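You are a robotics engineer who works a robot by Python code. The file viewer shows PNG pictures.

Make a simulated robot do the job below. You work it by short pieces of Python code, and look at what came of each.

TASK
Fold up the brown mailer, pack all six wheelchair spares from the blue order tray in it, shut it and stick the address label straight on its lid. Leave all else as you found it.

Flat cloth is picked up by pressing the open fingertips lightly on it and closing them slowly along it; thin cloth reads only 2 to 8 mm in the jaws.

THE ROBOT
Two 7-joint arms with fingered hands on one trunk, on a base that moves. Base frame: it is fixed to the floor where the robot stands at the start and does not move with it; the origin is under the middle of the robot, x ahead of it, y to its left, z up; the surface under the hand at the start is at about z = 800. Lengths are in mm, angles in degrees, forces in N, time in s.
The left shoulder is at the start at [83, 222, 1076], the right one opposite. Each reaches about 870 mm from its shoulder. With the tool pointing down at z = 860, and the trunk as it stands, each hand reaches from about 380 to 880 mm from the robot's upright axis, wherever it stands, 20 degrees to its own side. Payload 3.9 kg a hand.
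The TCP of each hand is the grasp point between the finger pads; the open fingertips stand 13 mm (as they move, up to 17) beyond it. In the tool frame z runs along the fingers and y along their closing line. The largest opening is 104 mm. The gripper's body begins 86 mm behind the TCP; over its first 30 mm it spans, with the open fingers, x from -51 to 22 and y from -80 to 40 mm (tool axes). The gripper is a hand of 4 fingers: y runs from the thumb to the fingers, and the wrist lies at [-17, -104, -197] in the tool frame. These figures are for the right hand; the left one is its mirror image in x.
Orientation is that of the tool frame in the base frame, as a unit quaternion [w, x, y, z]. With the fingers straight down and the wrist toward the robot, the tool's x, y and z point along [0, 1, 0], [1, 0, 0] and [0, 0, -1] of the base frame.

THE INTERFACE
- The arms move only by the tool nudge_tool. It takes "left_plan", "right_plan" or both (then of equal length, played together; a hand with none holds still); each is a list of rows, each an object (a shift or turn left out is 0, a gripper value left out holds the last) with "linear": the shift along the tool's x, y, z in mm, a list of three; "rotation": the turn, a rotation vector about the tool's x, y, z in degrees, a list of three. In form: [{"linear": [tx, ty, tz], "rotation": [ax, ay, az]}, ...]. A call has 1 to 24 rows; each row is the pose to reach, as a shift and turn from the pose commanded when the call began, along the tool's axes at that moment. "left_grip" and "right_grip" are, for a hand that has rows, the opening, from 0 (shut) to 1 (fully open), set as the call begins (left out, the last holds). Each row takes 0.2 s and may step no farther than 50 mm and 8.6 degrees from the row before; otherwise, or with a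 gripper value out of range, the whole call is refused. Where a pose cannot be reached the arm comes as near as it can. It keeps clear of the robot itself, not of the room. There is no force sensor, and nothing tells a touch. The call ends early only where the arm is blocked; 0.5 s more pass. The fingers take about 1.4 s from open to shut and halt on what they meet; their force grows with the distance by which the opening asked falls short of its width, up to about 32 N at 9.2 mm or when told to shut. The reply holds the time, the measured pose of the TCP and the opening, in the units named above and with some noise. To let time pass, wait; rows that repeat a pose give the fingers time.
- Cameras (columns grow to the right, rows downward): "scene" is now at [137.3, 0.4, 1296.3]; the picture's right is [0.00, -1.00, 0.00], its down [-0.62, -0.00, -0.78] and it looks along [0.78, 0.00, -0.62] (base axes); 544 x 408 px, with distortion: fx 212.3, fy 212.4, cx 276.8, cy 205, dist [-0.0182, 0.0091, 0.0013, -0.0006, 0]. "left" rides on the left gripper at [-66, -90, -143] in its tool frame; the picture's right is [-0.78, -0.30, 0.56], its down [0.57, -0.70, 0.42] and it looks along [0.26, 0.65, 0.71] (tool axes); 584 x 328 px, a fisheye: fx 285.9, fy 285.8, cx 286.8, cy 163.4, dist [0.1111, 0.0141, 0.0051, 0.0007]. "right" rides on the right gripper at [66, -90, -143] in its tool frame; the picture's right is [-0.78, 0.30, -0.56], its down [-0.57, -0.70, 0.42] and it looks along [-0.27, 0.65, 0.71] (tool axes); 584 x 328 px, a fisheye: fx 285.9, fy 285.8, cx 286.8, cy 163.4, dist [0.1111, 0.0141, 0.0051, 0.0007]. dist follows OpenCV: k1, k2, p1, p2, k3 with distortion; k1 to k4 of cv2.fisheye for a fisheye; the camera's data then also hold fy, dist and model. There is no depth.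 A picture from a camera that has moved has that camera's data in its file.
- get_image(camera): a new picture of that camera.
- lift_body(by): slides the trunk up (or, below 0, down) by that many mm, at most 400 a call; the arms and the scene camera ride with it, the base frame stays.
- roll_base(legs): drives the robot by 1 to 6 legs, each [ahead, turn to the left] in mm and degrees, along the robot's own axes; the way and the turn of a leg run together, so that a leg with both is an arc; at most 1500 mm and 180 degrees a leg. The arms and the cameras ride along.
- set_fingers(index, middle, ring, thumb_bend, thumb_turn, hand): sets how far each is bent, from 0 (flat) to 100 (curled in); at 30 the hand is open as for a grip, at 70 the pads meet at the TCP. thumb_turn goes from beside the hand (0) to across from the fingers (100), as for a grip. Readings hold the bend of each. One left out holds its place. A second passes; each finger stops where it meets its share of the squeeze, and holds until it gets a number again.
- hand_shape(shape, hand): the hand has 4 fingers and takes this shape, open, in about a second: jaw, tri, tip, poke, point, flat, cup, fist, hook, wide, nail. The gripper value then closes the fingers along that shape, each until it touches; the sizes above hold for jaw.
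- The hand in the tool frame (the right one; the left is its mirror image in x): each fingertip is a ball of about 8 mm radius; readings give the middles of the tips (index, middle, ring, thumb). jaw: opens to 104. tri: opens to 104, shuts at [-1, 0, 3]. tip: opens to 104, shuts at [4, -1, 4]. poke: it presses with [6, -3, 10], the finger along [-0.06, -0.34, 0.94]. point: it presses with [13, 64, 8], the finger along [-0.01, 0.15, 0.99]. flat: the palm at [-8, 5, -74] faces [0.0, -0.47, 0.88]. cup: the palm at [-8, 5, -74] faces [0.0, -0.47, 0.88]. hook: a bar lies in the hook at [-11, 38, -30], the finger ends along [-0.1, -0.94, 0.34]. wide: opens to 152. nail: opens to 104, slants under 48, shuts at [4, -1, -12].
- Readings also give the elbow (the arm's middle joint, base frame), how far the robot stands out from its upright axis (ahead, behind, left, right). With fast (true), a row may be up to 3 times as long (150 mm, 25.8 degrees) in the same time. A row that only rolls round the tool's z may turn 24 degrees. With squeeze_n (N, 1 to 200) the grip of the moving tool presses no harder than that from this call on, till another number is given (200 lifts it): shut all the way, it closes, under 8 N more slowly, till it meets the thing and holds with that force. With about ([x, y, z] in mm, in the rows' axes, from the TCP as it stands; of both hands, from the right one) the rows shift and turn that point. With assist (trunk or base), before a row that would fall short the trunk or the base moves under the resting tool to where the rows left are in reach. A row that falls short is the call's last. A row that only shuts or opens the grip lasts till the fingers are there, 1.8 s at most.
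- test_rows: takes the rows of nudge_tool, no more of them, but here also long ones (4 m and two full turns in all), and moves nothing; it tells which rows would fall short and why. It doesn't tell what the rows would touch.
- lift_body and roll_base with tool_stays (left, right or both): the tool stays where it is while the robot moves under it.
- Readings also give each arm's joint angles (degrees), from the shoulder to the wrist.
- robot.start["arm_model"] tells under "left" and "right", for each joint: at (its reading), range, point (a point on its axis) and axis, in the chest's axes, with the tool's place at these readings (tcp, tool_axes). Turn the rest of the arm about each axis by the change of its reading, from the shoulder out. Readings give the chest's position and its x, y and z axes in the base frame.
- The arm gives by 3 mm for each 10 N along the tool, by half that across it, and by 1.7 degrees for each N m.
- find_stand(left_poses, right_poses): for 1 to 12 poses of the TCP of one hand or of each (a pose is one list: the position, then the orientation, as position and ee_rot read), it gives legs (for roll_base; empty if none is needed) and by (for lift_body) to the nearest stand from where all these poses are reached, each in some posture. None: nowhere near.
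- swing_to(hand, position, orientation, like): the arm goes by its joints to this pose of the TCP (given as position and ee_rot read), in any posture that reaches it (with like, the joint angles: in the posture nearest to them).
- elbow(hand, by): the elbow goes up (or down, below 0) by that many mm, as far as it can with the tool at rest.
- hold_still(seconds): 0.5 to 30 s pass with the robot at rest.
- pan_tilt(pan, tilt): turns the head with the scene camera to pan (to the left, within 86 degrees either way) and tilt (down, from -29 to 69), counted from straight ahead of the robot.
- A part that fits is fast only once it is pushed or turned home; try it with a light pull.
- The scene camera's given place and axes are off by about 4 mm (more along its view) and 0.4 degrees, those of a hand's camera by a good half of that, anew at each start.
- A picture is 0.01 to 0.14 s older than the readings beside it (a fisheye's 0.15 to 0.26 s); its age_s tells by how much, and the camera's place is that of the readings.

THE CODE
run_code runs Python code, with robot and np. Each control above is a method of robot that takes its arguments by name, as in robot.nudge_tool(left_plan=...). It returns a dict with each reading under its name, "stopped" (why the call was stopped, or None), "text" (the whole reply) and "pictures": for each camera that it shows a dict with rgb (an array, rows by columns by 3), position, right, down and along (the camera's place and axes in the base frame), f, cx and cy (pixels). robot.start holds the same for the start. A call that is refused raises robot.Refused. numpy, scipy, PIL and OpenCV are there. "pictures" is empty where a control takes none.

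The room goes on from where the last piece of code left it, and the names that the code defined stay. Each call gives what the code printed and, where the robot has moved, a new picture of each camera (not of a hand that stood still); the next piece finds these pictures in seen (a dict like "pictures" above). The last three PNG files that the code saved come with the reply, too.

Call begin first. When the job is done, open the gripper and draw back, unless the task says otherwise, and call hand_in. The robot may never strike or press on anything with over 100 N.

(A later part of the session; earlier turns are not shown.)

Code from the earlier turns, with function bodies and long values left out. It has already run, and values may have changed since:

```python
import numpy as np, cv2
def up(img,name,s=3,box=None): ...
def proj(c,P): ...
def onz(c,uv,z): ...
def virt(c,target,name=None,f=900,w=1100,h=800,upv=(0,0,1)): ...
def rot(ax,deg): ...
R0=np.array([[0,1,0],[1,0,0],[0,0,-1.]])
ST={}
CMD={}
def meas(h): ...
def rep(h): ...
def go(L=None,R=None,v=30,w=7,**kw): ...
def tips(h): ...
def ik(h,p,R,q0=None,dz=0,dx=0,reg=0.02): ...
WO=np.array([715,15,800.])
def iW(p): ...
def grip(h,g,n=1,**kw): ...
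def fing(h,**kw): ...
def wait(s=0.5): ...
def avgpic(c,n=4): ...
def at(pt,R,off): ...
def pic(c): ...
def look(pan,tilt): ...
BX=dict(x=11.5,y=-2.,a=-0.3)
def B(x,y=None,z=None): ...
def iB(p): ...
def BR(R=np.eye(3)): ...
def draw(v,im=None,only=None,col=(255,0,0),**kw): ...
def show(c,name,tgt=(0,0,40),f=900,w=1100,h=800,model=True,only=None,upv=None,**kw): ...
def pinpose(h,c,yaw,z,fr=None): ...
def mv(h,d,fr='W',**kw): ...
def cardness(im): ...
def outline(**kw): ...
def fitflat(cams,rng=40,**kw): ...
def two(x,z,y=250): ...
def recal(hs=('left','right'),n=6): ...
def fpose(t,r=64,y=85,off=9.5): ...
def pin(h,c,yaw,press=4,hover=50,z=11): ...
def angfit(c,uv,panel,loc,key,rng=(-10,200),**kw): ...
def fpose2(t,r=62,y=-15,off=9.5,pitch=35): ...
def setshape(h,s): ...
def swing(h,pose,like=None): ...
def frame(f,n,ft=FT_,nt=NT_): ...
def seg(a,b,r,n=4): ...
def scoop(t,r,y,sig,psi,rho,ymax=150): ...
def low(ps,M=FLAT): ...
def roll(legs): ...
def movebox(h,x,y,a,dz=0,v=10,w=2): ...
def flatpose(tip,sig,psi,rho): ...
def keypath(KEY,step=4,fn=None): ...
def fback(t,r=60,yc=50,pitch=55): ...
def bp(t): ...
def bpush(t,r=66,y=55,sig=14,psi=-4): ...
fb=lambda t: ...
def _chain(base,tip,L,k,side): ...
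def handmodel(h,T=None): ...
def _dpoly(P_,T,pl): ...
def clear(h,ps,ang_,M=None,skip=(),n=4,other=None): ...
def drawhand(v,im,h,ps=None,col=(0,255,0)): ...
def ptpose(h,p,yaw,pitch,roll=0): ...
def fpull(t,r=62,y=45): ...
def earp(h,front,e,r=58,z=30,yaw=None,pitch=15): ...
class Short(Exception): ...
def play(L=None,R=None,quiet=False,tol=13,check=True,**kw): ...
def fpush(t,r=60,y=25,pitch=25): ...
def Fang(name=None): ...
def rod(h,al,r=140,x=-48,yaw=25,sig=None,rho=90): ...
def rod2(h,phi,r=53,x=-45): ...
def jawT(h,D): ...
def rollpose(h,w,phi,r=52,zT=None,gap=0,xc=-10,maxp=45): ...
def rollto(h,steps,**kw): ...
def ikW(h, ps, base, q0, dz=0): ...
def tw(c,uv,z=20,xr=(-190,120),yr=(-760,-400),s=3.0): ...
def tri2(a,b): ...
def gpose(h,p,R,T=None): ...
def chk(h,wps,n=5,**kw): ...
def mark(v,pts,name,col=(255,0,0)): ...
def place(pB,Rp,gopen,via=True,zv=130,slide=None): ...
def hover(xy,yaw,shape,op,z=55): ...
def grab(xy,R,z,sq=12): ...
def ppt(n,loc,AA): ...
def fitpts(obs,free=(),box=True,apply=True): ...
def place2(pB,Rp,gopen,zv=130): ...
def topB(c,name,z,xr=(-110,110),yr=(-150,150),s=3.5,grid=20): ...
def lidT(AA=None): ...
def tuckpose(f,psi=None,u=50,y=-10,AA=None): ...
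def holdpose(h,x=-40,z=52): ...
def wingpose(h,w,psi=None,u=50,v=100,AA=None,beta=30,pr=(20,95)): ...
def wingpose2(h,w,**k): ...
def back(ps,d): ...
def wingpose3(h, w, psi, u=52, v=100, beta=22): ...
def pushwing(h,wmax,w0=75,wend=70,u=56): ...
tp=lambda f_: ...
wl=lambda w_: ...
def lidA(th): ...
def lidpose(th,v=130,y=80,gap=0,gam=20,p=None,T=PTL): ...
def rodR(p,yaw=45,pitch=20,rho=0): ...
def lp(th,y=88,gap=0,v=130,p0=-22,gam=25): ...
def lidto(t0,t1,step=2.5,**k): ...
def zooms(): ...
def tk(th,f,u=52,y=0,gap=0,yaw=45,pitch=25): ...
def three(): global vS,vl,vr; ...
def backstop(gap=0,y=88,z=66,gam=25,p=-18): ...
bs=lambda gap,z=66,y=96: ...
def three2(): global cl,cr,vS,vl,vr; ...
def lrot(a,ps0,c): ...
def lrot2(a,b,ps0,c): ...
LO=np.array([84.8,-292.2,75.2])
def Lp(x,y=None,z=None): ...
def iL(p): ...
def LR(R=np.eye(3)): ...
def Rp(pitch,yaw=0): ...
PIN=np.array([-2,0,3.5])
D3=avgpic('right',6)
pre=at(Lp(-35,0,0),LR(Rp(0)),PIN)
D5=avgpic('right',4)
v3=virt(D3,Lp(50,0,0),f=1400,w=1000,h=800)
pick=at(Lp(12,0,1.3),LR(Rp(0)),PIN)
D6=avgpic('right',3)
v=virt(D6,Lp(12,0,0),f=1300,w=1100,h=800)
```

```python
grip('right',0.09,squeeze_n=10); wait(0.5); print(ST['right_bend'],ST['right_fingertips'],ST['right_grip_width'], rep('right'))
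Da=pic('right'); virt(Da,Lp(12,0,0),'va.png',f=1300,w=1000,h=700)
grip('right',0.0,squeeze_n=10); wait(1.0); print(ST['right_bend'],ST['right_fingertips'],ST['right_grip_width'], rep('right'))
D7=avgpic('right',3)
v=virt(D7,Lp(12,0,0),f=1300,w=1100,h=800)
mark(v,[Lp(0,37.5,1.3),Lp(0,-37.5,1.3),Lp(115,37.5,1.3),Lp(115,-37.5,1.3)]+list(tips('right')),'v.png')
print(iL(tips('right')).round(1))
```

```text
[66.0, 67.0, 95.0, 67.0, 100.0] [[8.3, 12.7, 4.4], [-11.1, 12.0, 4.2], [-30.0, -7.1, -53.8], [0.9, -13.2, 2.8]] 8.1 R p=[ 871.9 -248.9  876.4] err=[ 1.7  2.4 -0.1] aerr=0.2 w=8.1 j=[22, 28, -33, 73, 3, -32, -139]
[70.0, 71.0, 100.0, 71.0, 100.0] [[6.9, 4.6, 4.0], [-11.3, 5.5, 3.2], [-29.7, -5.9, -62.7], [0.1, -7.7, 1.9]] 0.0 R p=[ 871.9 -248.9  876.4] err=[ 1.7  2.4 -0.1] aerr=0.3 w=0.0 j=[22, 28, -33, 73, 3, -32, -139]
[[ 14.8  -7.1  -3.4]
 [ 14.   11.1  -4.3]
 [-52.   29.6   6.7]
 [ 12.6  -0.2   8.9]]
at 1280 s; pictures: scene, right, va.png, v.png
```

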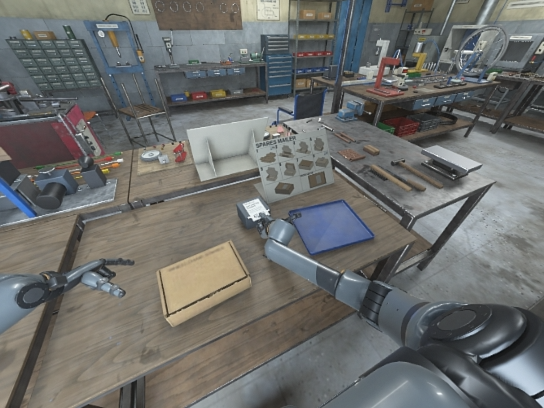

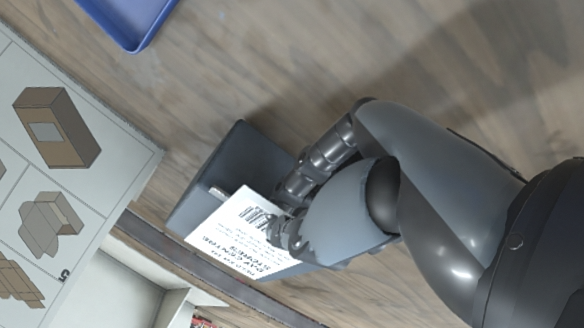

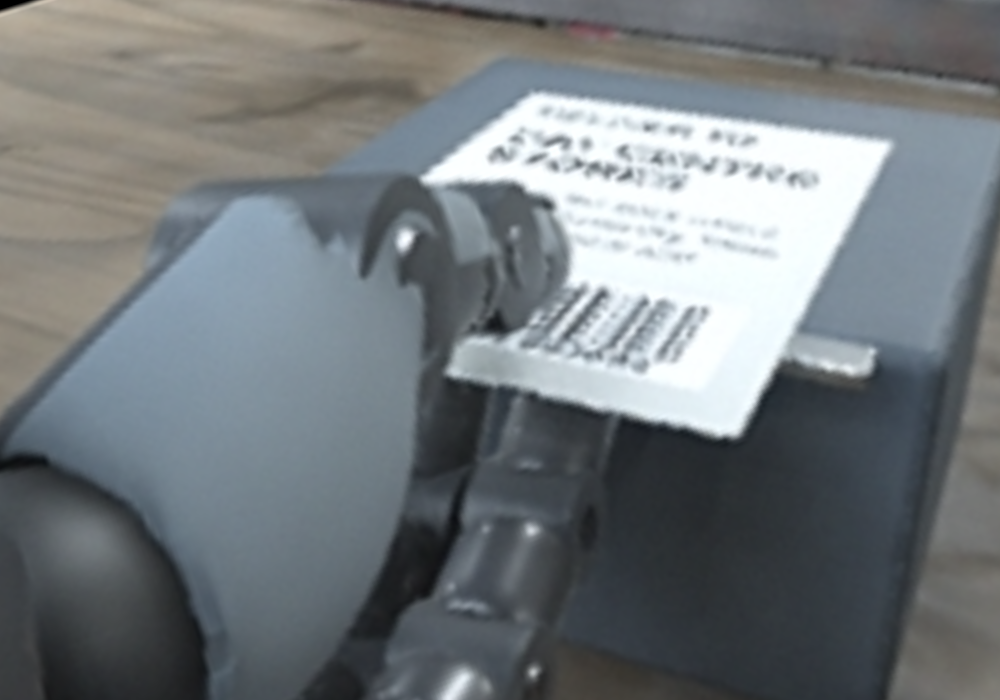

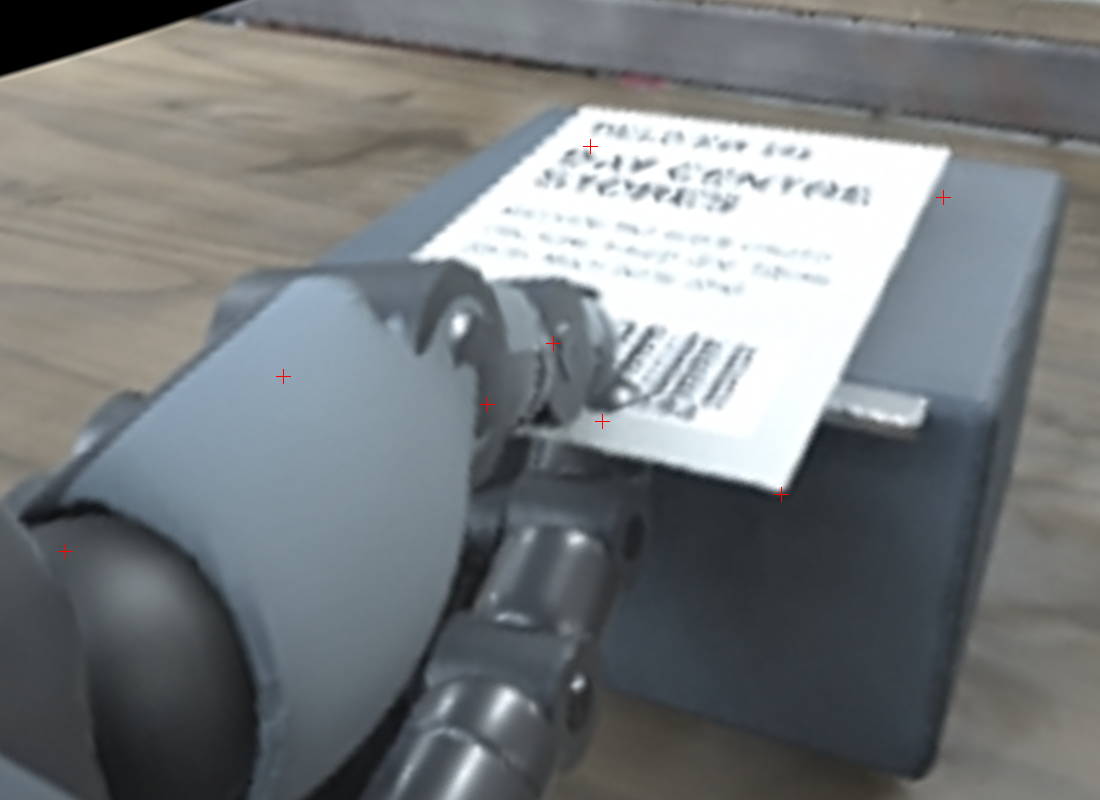

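```python
go(R=at(Lp(8,0,12),LR(Rp(0)),PIN),v=3)
D8=pic('right'); virt(D8,CMD['right'][0]+LR()@[30,0,0],'va.png',f=1100,w=1000,h=700)
go(R=at(Lp(-10,0,50),LR(Rp(0)),PIN),v=6); wait(0.6)
print(ST['right_bend'],ST['right_fingertips'],ST['right_grip_width'])
D9=avgpic('right',3); v=virt(D9,CMD['right'][0]+LR()@[30,0,0],'v.png',f=1100,w=1000,h=700)
S2=avgpic('scene',3); virt(S2,CMD['right'][0]+LR()@[30,0,0],'vs.png',f=2000,w=800,h=600)
```

```text
R p=[ 866.6 -253.5  886.3] err=[ 0.2 -1.1 -0.9] aerr=0.4 w=0.0 j=[21, 28, -32, 77, 4, -34, -140]
R p=[ 850.1 -257.1  924.6] err=[ 1.1  0.1 -0.6] aerr=0.3 w=0.0 j=[18, 32, -31, 88, 6, -41, -140]
[70.0, 71.0, 100.0, 71.0, 100.0] [[6.9, 4.6, 4.0], [-11.3, 5.5, 3.2], [-30.5, -4.9, -62.6], [0.1, -7.7, 1.9]] 0.0
at 1284 s; pictures: scene, right, va.png, v.png, vs.png
```

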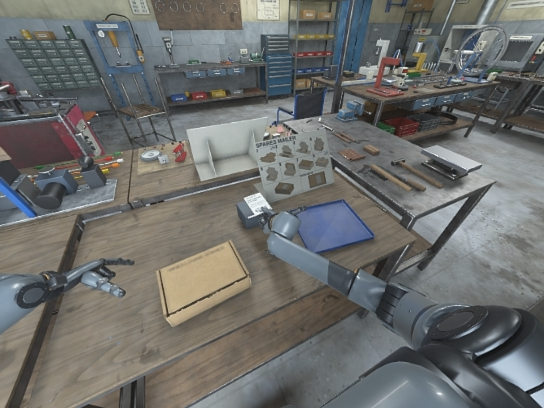

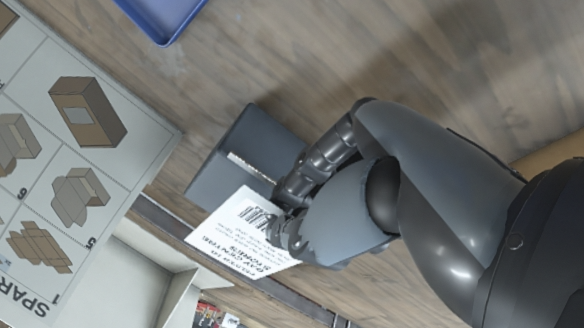

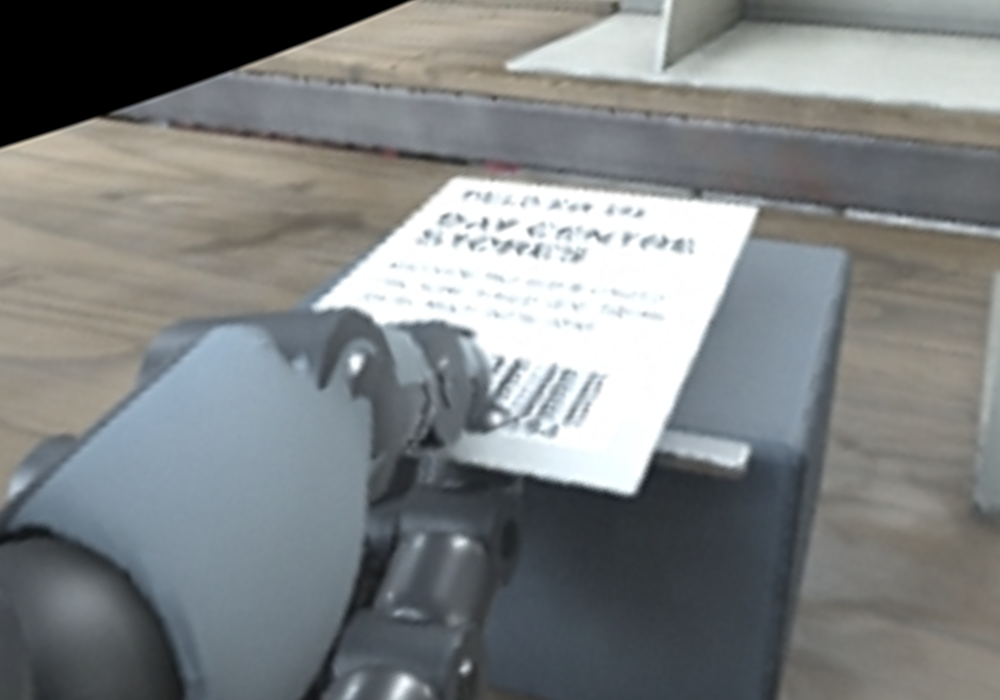

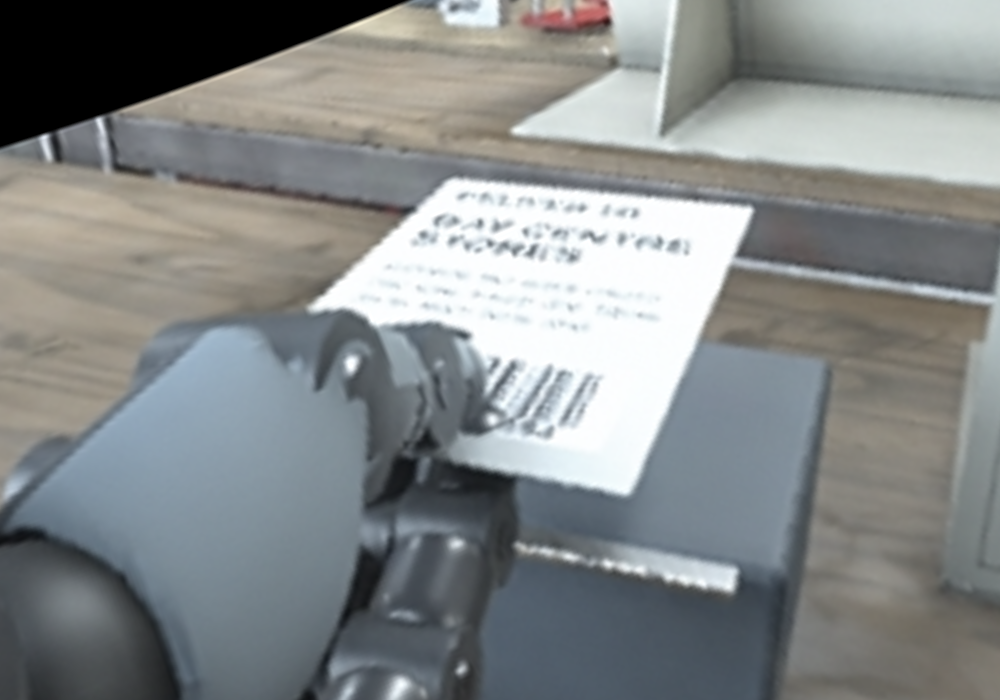

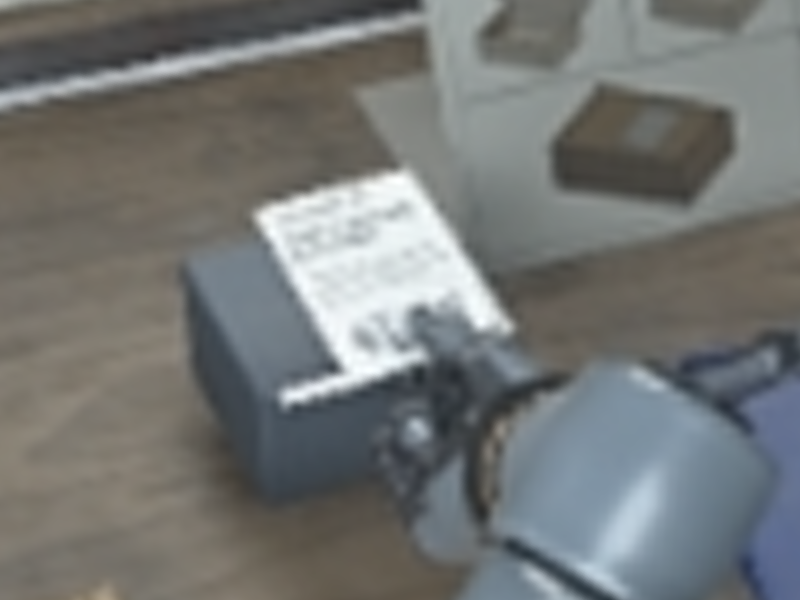

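```python
go(R=at(Lp(-60,0,100),LR(Rp(0)),PIN),v=12)
fing('left',index=12); wait(0.5); print(ST['left_bend'],ST['left_fingertips'])
IT=np.array(ST['left_fingertips'][0])
def RL(yaw=-80,tilt=8): return BR(rot('z',yaw)@rot('y',tilt)@R0)
for yaw in (-90,-75,-60):
  for tilt in (0,10):
    ps=at(B(50,-18,92),RL(yaw,tilt),IT)
    hm=handmodel('left'); P=ps[0]+hm[0][:,:3]@ps[1].T; Pb=np.array([iB(p) for p in P]); low=Pb[:,2]-hm[0][:,3]
    d={}
    for n,l in zip(hm[1],low): d[n]=min(d.get(n,999),round(l))
    print(yaw,tilt,ik('left',ps[0],ps[1],q0=ST['left_joint angles']),d)
```

```text
R p=[ 801.3 -269.1  974. ] err=[ 0.4  1.7 -1.2] aerr=0.3 w=0.0 j=[11, 39, -28, 106, 8, -50, -140]
[14.0, 100.0, 100.0, 11.0, 48.0] [[-15.4, 81.4, -10.0], [11.1, -6.5, -55.7], [30.1, -9.8, -61.1], [-70.4, -68.9, -28.1]]
-90 0 (array([ 52.5,  36.3, -52.6,  71. ,  93.2, -63.5, -57.2]), 0.029731144651215142) {'idxP': 127, 'idxM': 103, 'idxT': 84, 'midP': 103, 'midM': 104, 'midT': 120, 'ringP': 105, 'ringM': 106, 'ringT': 125, 'thP': 134, 'thM': 116, 'thT': 102, 'palm': 152, 'flange': 182, 'wrist': 207, 'cam': 205}
-90 10 (array([ 58.1,  36.4, -59.3,  73.1,  87.9, -66.3, -48. ]), 0.026012521777979098) {'idxP': 129, 'idxM': 103, 'idxT': 84, 'midP': 112, 'midM': 113, 'midT': 134, 'ringP': 115, 'ringM': 116, 'ringT': 140, 'thP': 157, 'thM': 141, 'thT': 127, 'palm': 162, 'flange': 204, 'wrist': 236, 'cam': 233}
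-75 0 (array([ 48.6,  45.4, -58.2,  87.7,  84.4, -50.6, -32.3]), 0.01706970758660493) {'idxP': 127, 'idxM': 103, 'idxT': 84, 'midP': 103, 'midM': 104, 'midT': 120, 'ringP': 105, 'ringM': 106, 'ringT': 125, 'thP': 134, 'thM': 116, 'thT': 102, 'palm': 152, 'flange': 182, 'wrist': 207, 'cam': 205}
-75 10 (array([ 55.2,  43.6, -62.8,  86.8,  80.2, -58.5, -24.5]), 0.014761407874678842) {'idxP': 129, 'idxM': 103, 'idxT': 84, 'midP': 112, 'midM': 113, 'midT': 134, 'ringP': 115, 'ringM': 116, 'ringT': 140, 'thP': 157, 'thM': 141, 'thT': 127, 'palm': 162, 'flange': 204, 'wrist': 236, 'cam': 233}
-60 0 (array([ 45.6,  50.6, -63.2,  99.6,  65.3, -43.2,  -1.9]), 0.0045000660299444615) {'idxP': 127, 'idxM': 103, 'idxT': 84, 'midP': 103, 'midM': 104, 'midT': 120, 'ringP': 105, 'ringM': 106, 'ringT': 125, 'thP': 134, 'thM': 116, 'thT': 102, 'palm': 152, 'flange': 182, 'wrist': 207, 'cam': 205}
-60 10 (array([ 52.4,  47.8, -65.4,  96.9,  67.6, -54.9,   0.8]), 0.006390958016432249) {'idxP': 129, 'idxM': 103, 'idxT': 84, 'midP': 112, 'midM': 113, 'midT': 134, 'ringP': 115, 'ringM': 116, 'ringT': 140, 'thP': 157, 'thM': 141, 'thT': 127, 'palm': 162, 'flange': 204, 'wrist': 236, 'cam': 233}
at 1287 s; pictures: scene, right, left
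```

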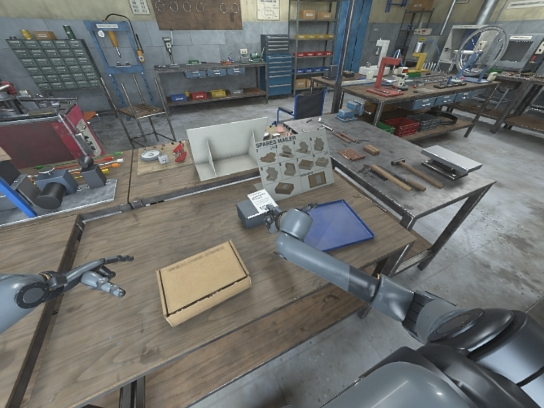

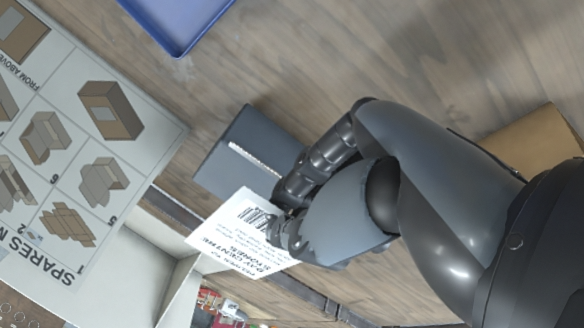

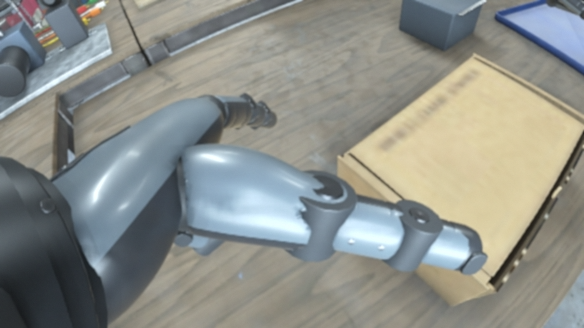

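```python
IT=np.array(ST['left_fingertips'][0])
hl=at(B(70,30,165),RL(-78,8),IT)
u=(CMD['left'][0]+[0,0,50],CMD['left'][1])
print(chk('left',[u,hl]))
go(L=u,v=25); go(L=hl,v=25); wait(0.6)
E1=avgpic('left',4); up(E1['rgb'],'e1.png',2)
S3=look(0,55); wait(0.5); S3=avgpic('scene',4)
topB(E1,'t1.png',81.5); topB(S3,'t2.png',81.5)
print(ST['left_bend'],ST['left_fingertips'])
```

```text
(74, 'LID', 'idxT')
L p=[632.6 199.1 980.5] err=[-0.2 -1.7 -1.3] aerr=0.4 w=146.0 j=[35, 74, -44, 106, 88, -43, 27]
L p=[686.6 107.5 967.2] err=[ 0.7 -1.   0.8] aerr=0.4 w=146.0 j=[56, 49, -53, 86, 88, -67, -35]
[14.0, 100.0, 100.0, 11.0, 48.0] [[-15.4, 81.4, -10.0], [11.1, -6.5, -55.7], [30.1, -9.8, -61.1], [-70.4, -68.9, -28.1]]
at 1292 s; pictures: scene, left, e1.png, t1.png, t2.png
```

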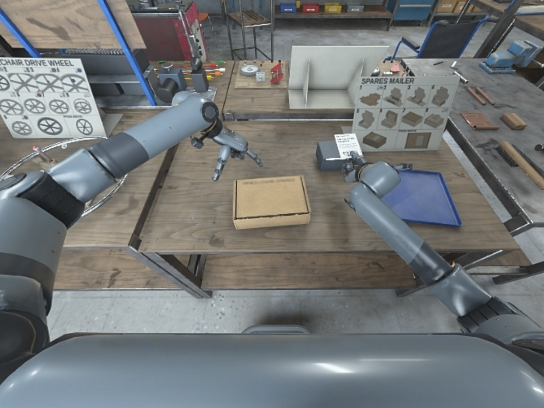

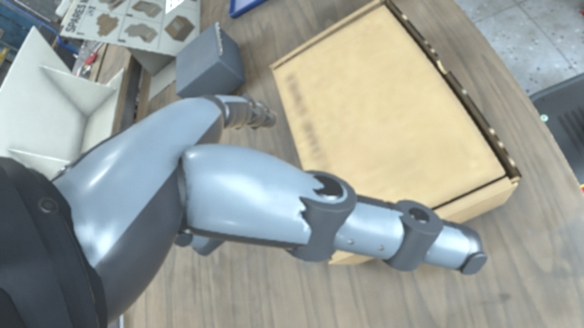

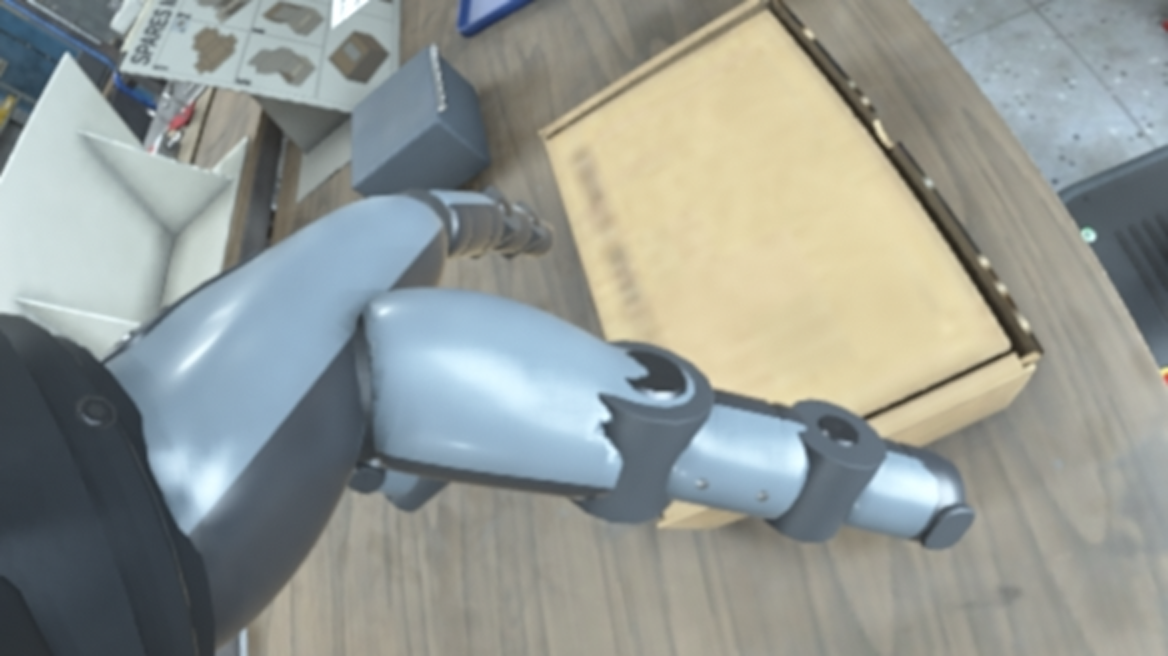

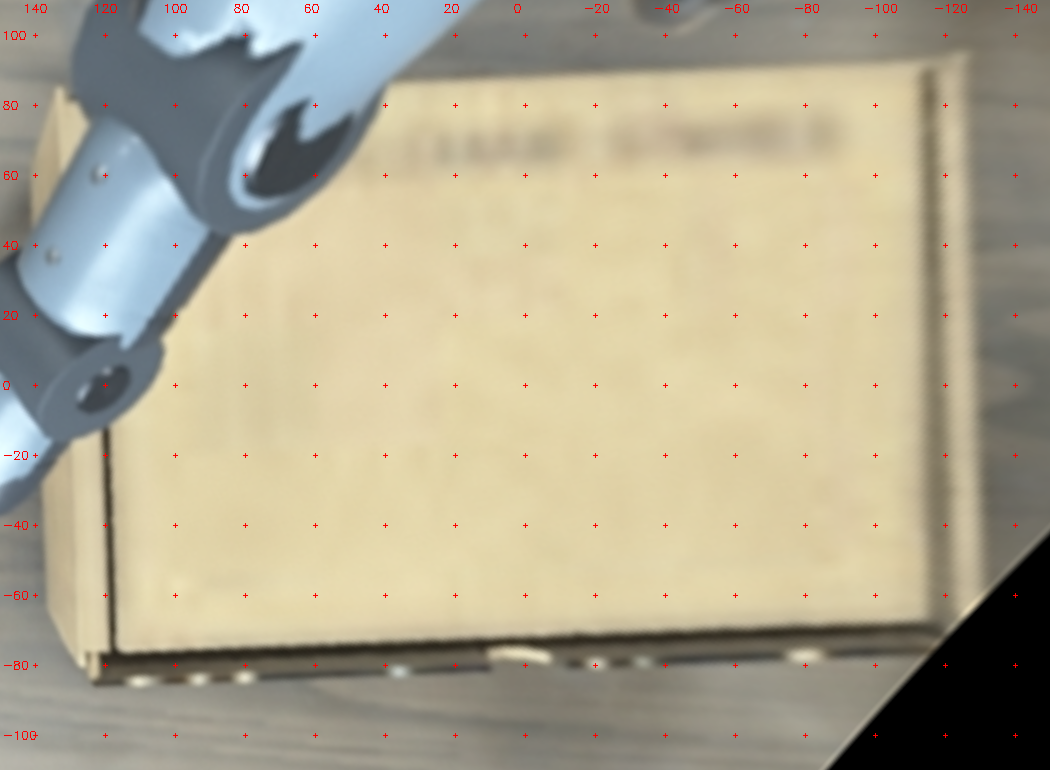

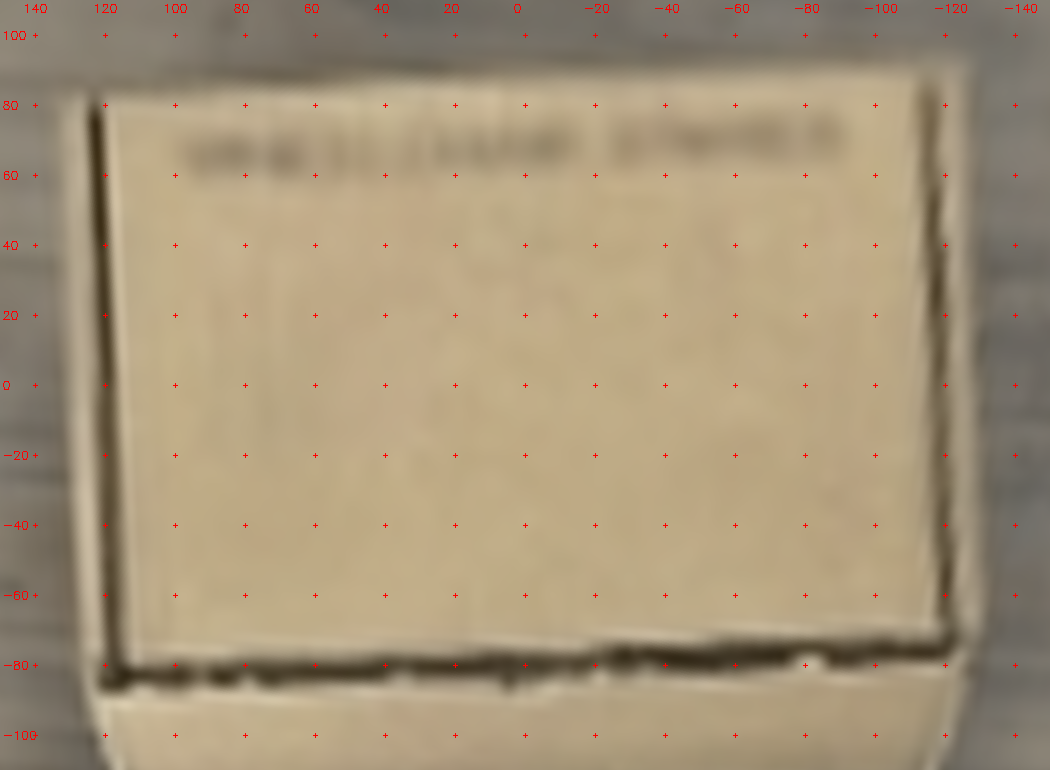

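```python
old=dict(BX); print(old)
c=iW(B(3.5,1.5,0)); BX['x']=float(c[0]); BX['y']=float(c[1]); BX['a']=BX['a']+2.0; print(BX)
hl=at(B(75,70,165),RL(-80,8),IT)
go(L=hl,v=20)
m1=at(B(-40,-150,175),BR(Rp(8)),PIN)
m2=at(B(-46,-18,165),BR(Rp(15)),PIN)
print(chk('right',[m1,m2]))
go(R=m1,v=15,w=3); go(R=m2,v=15,w=3); wait(0.8)
F1=avgpic('right',4); F2=avgpic('left',4); F3=avgpic('scene',4)
up(F1['rgb'],'f1.png',2); up(F2['rgb'],'f2.png',2); vs=virt(F3,B(0,0,120),'f3.png',f=1600,w=1000,h=800)
print(ST['right_bend'],ST['right_fingertips'])
```

```text
{'x': np.float64(-73.14994915746578), 'y': np.float64(-17.446461985653002), 'a': np.float64(1.4217899000744827)}
{'x': -69.68824526971017, 'y': -15.860080507729881, 'a': np.float64(3.421789900074483)}
L p=[681.1 152.5 966.8] err=[ 0.  -0.2  0.4] aerr=0.2 w=146.0 j=[55, 53, -52, 85, 92, -68, -40]
(44, 'LID', 'idxP')
R p=[ 648.  -172.7  974.8] err=[-2.6  1.1 -0.7] aerr=0.2 w=0.0 j=[3, 32, -42, 126, -8, -74, -132]
R p=[608.8 -47.9 964.7] err=[ 0.3  0.6 -1.2] aerr=0.5 w=0.0 j=[14, 13, -54, 114, -12, -88, -126]
[71.0, 70.0, 100.0, 70.0, 100.0] [[6.9, 4.6, 4.0], [-11.3, 5.5, 3.4], [-29.7, -3.8, -63.6], [0.7, -6.6, 3.6]]
at 1299 s; pictures: scene, right, left, f1.png, f2.png, f3.png
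```

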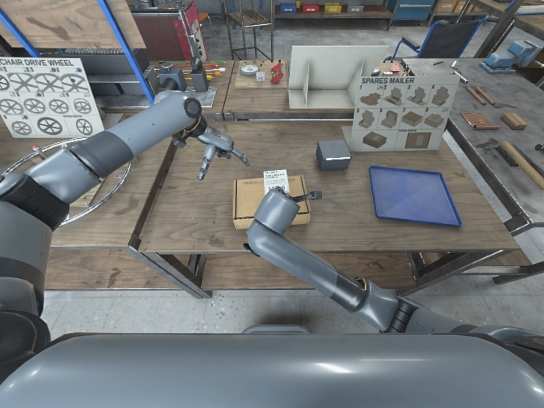

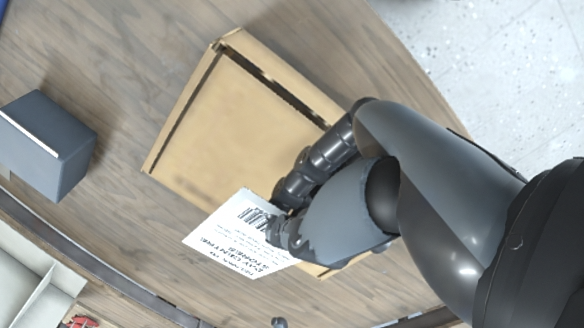

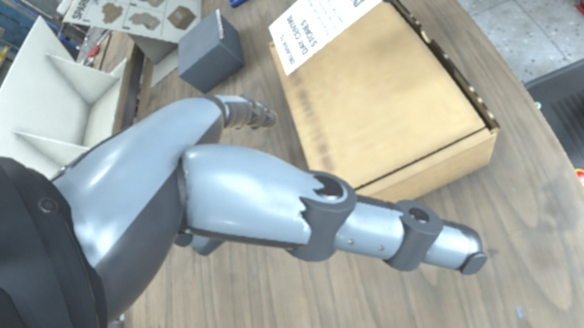

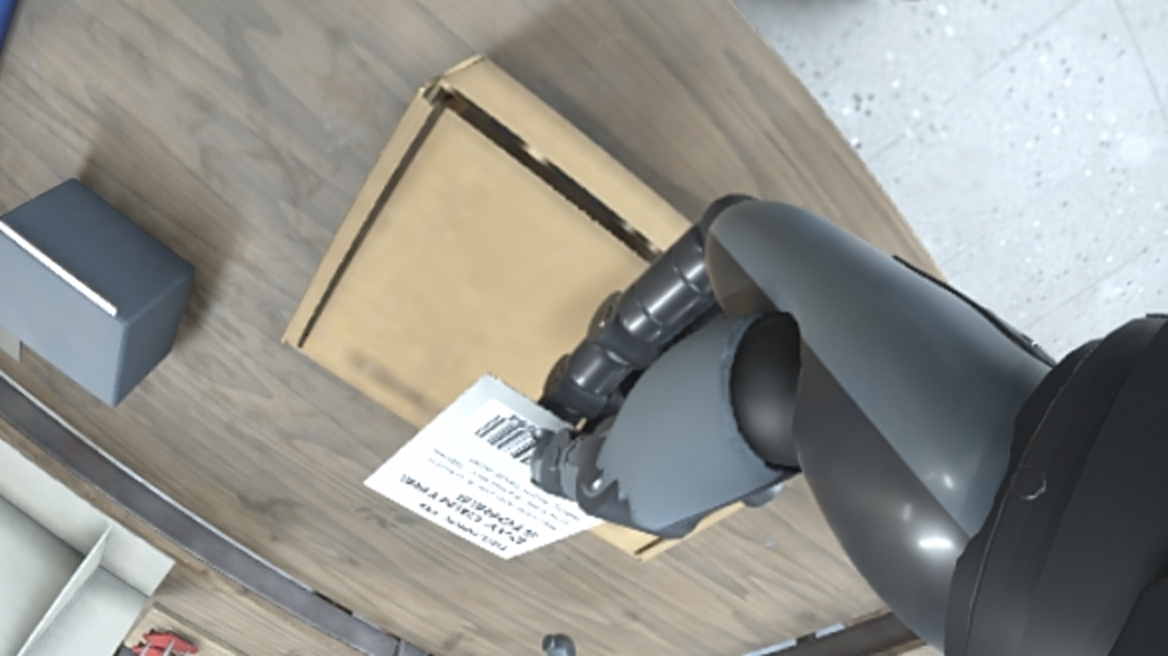

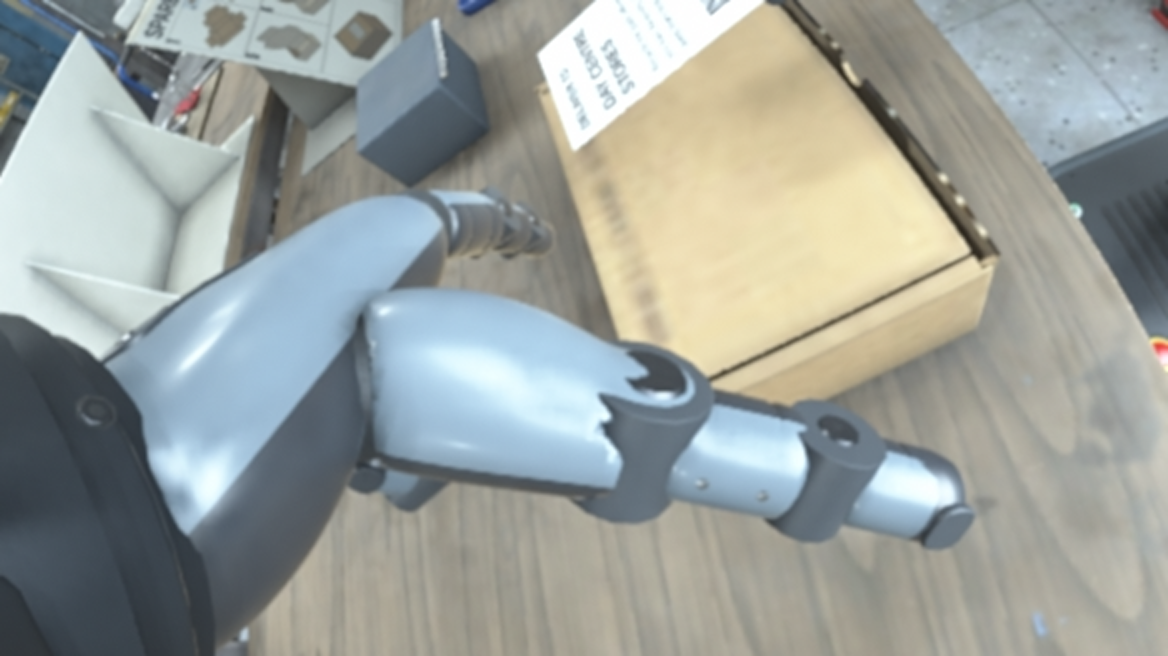

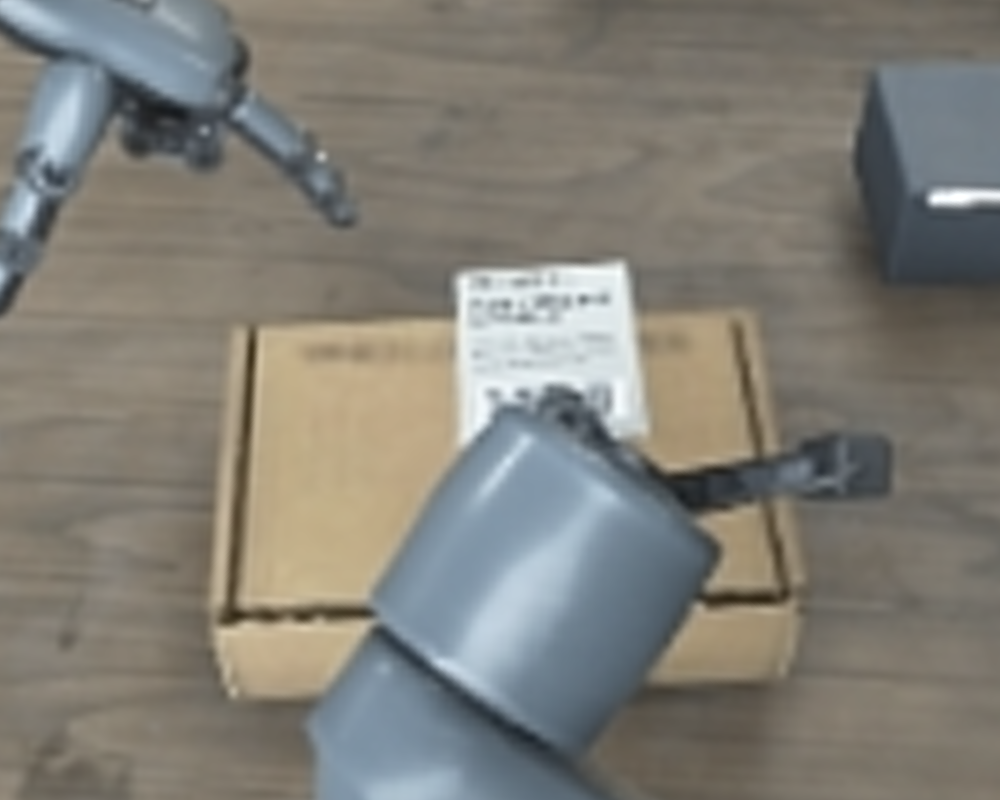

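```python
from scipy.optimize import least_squares
LC={'FL':(57.5,37.5,0),'FR':(57.5,-37.5,0),'NR':(-57.5,-37.5,0),'NL':(-57.5,37.5,0)}
def h2(uv): return (np.array(uv,float)+0.5)/2-0.5
def fitlabel(obs,x0):
    def pose(x): return np.array(x[:3]), rot('z',x[3])@rot('y',x[4])@rot('x',x[5])
    def res(x):
        p,R=pose(x); r=[]
        for c,k,uv,w in obs:
            P=B(p+R@np.array(LC[k],float)); d=np.linalg.norm(P-c['position'])
            r+=list((proj(c,P[None])[0]-uv)*d/c['f']*w)
        return r
    s=least_squares(res,x0); p,R=pose(s.x)
    print('label c,yaw,pitch,roll',s.x.round(1),'res',np.round(s.fun,1))
    print({k:(p+R@np.array(v,float)).round(1) for k,v in LC.items()})
    return B(p),BR(R)
obs=[(F1,'NR',h2((489,374)),1),(F1,'FR',h2((363,483)),1),(F1,'FL',h2((507,559)),1),(F2,'FR',h2((538,54)),1),(F2,'FL',h2((574,151)),1),(vs,'FL',(455,270),.6),(vs,'FR',(626,261),.6),(vs,'NR',(648,436),.6)]
lp,lR=fitlabel(obs,[0,-18,155,0,10,0])
tp,tR=meas('right'); LT=(tR.T@(lp-tp),tR.T@lR); print(LT)
topB(F1,'t1.png',81.5)
```

```text
label c,yaw,pitch,roll [ -3.  -18.1 158.5  -0.2  10.4  -2.3] res [ 0.4 -0.5  1.  -0.6 -0.  -1.3 -1.4 -0.3 -1.3 -1.5 -0.6  0.6 -2.   0.4 -0.5 -1.2]
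{'FL': array([ 53.4,  19.2, 146.7]), 'FR': array([ 53.7, -55.7, 149.6]), 'NR': array([-59.4, -55.4, 170.4]), 'NL': array([-59.7,  19.5, 167.4])}
(array([-1.5, -4.9, 45.7]), array([[ 0. , -1. , -0. ],
       [-0.1,  0. , -1. ],
       [ 1. ,  0. , -0.1]]))
at 1299 s; pictures: t1.png
```

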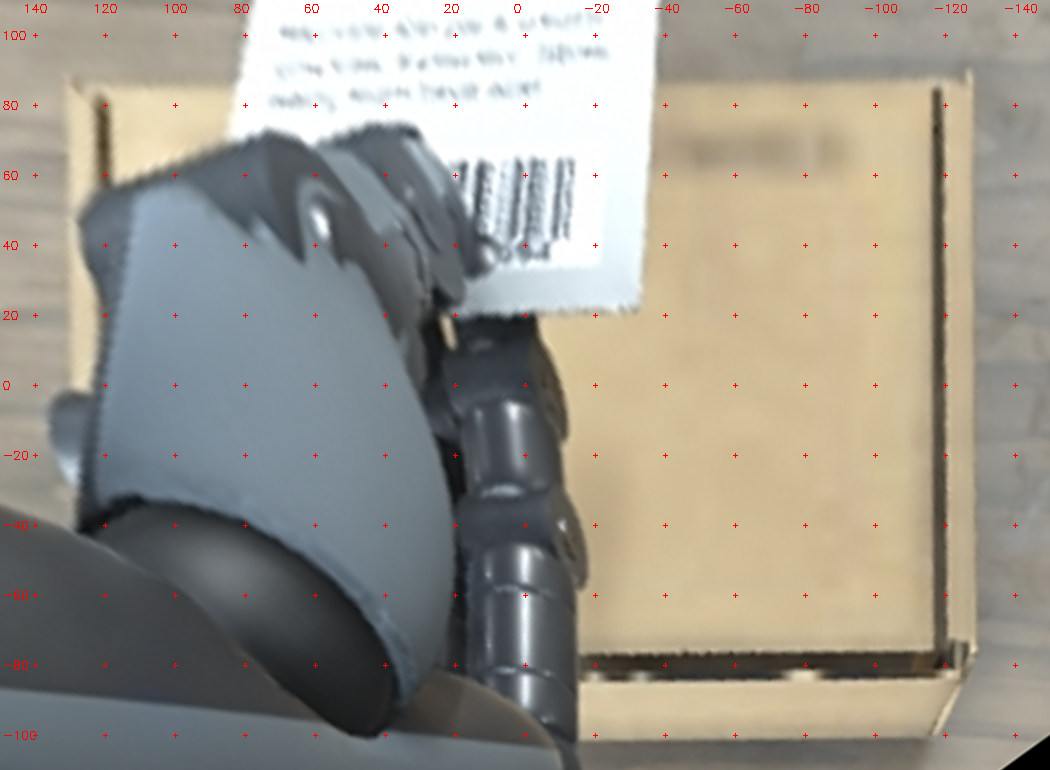

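```python
def lidz(x): return 79.5+(x+76)/162*4.0
def labpose(xf,y,zf,pitch,yaw=0,roll=0):
    R=BR(rot('z',yaw)@rot('y',pitch)@rot('x',roll)); c=B(xf,y,zf)-R@np.array([57.5,0,0])
    Rt=R@LT[1].T; return (c-Rt@LT[0],Rt)
def lowclear(h,ps):
    hm=handmodel(h); P=ps[0]+hm[0][:,:3]@ps[1].T; d={}
    for n,p,r in zip(hm[1],P,hm[0][:,3]):
        b=iB(p); q=np.clip(b,[-85,-128,0],[88,128,max(81,lidz(b[0]))]); d[n]=min(d.get(n,999),round(float(np.linalg.norm(b-q)-r)))
    return sorted(d.items(),key=lambda t:t[1])[:5]
for pt in (14,16,18,20,22,25):
    ps=labpose(58.5,-19,lidz(58.5),pt); print(pt,iB(ps[0]).round(),lowclear('right',ps),ik('right',ps[0],ps[1],q0=ST['right_joint angles']))
```

```text
14 [-42. -21. 106.] [('idxP', -9), ('midP', -9), ('idxM', -8), ('midM', -8), ('idxT', 5)] (array([  12. ,   13.3,  -53.2,  107.7,   -9.4,  -80.8, -125. ]), 0.001301681445762613)
16 [-41. -21. 110.] [('idxP', -5), ('idxM', -4), ('midP', -4), ('midM', -3), ('idxT', 8)] (array([  12.8,   12.4,  -52.1,  108. ,   -7.2,  -83.3, -126.3]), 0.0010382561499243067)
18 [-40. -21. 113.] [('idxP', 0), ('idxM', 1), ('midP', 1), ('midM', 2), ('idxT', 12)] (array([  13.7,   11.4,  -50.9,  108.1,   -5.1,  -85.8, -127.5]), 0.0013704813297692495)
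20 [-39. -21. 117.] [('idxP', 5), ('idxM', 6), ('midP', 6), ('midM', 7), ('idxT', 16)] (array([  14.7,   10.4,  -49.8,  108. ,   -3. ,  -88.3, -128.6]), 0.0019805461628338637)
22 [-38. -21. 120.] [('idxP', 10), ('midP', 10), ('idxM', 11), ('midM', 11), ('idxT', 19)] (array([  15.7,    9.4,  -48.5,  107.8,   -1.1,  -90.8, -129.6]), 0.0026588870624273922)
25 [-36. -21. 125.] [('idxP', 17), ('idxM', 18), ('midP', 18), ('midM', 19), ('idxT', 25)] (array([  17.3,    7.9,  -46.6,  107.1,    1.7,  -94.4, -130.9]), 0.0036887822841620782)
at 1299 s; pictures: none, as the robot has not moved
```

```python
ps=labpose(58.5,-19,lidz(58.5)+15,22)
hl=at(B(62,45,135),RL(-80,8),IT)
print(chk('right',[ps]),chk('left',[hl]))
go(R=ps,L=hl,v=10,w=2.5); recal(('right','left'),4); go(R=ps,L=hl,v=5); wait(0.8)
F1=avgpic('right',4); F2=avgpic('left',4); F3=avgpic('scene',4)
def predl(): 
    tp,tR=meas('right'); return [tp+tR@(LT[0]+LT[1]@np.array(v,float)) for v in LC.values()]
v1_=virt(F1,B(0,-19,110),f=1100,w=1000,h=750); mark(v1_,predl(),'f1.png')
v2_=virt(F2,B(0,-19,110),f=1100,w=1000,h=750); mark(v2_,predl(),'f2.png')
vs=virt(F3,B(0,-19,110),f=2000,w=1000,h=750); mark(vs,predl(),'f3.png')
print([iB(p).round(1) for p in predl()])
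```

```text
(20, 'LID', 'idxP') (44, 'LID', 'idxT')
L p=[676.2 124.2 937.4] err=[ 0.7 -0.9  1. ] aerr=0.3 w=146.0 j=[53, 50, -54, 86, 89, -64, -37]
R p=[619.8 -46.2 934.6] err=[ 0.2 -0.2 -0.4] aerr=0.3 w=0.0 j=[18, 12, -50, 110, 2, -93, -127]
recal right [ 0.5 -0.2 -0.5] [0.4 0.6 0.3] 0.35
recal left [-0.2 -1.   0.9] [0.2 0.4 0.9] 0.37
L p=[675.9 126.  936.8] err=[0.4 0.9 0.4] aerr=0.4 w=146.0 j=[53, 50, -54, 86, 89, -65, -38]
R p=[619.7 -45.3 934.7] err=[ 0.1  0.7 -0.3] aerr=0.2 w=0.0 j=[20, 13, -50, 110, 3, -93, -126]
[array([58.8, 19.5, 97.1]), array([ 59. , -55.5,  97. ]), array([-47.5, -55.8, 140.4]), array([-47.7,  19.2, 140.5])]
at 1304 s; pictures: scene, right, left, f1.png, f2.png, f3.png
```

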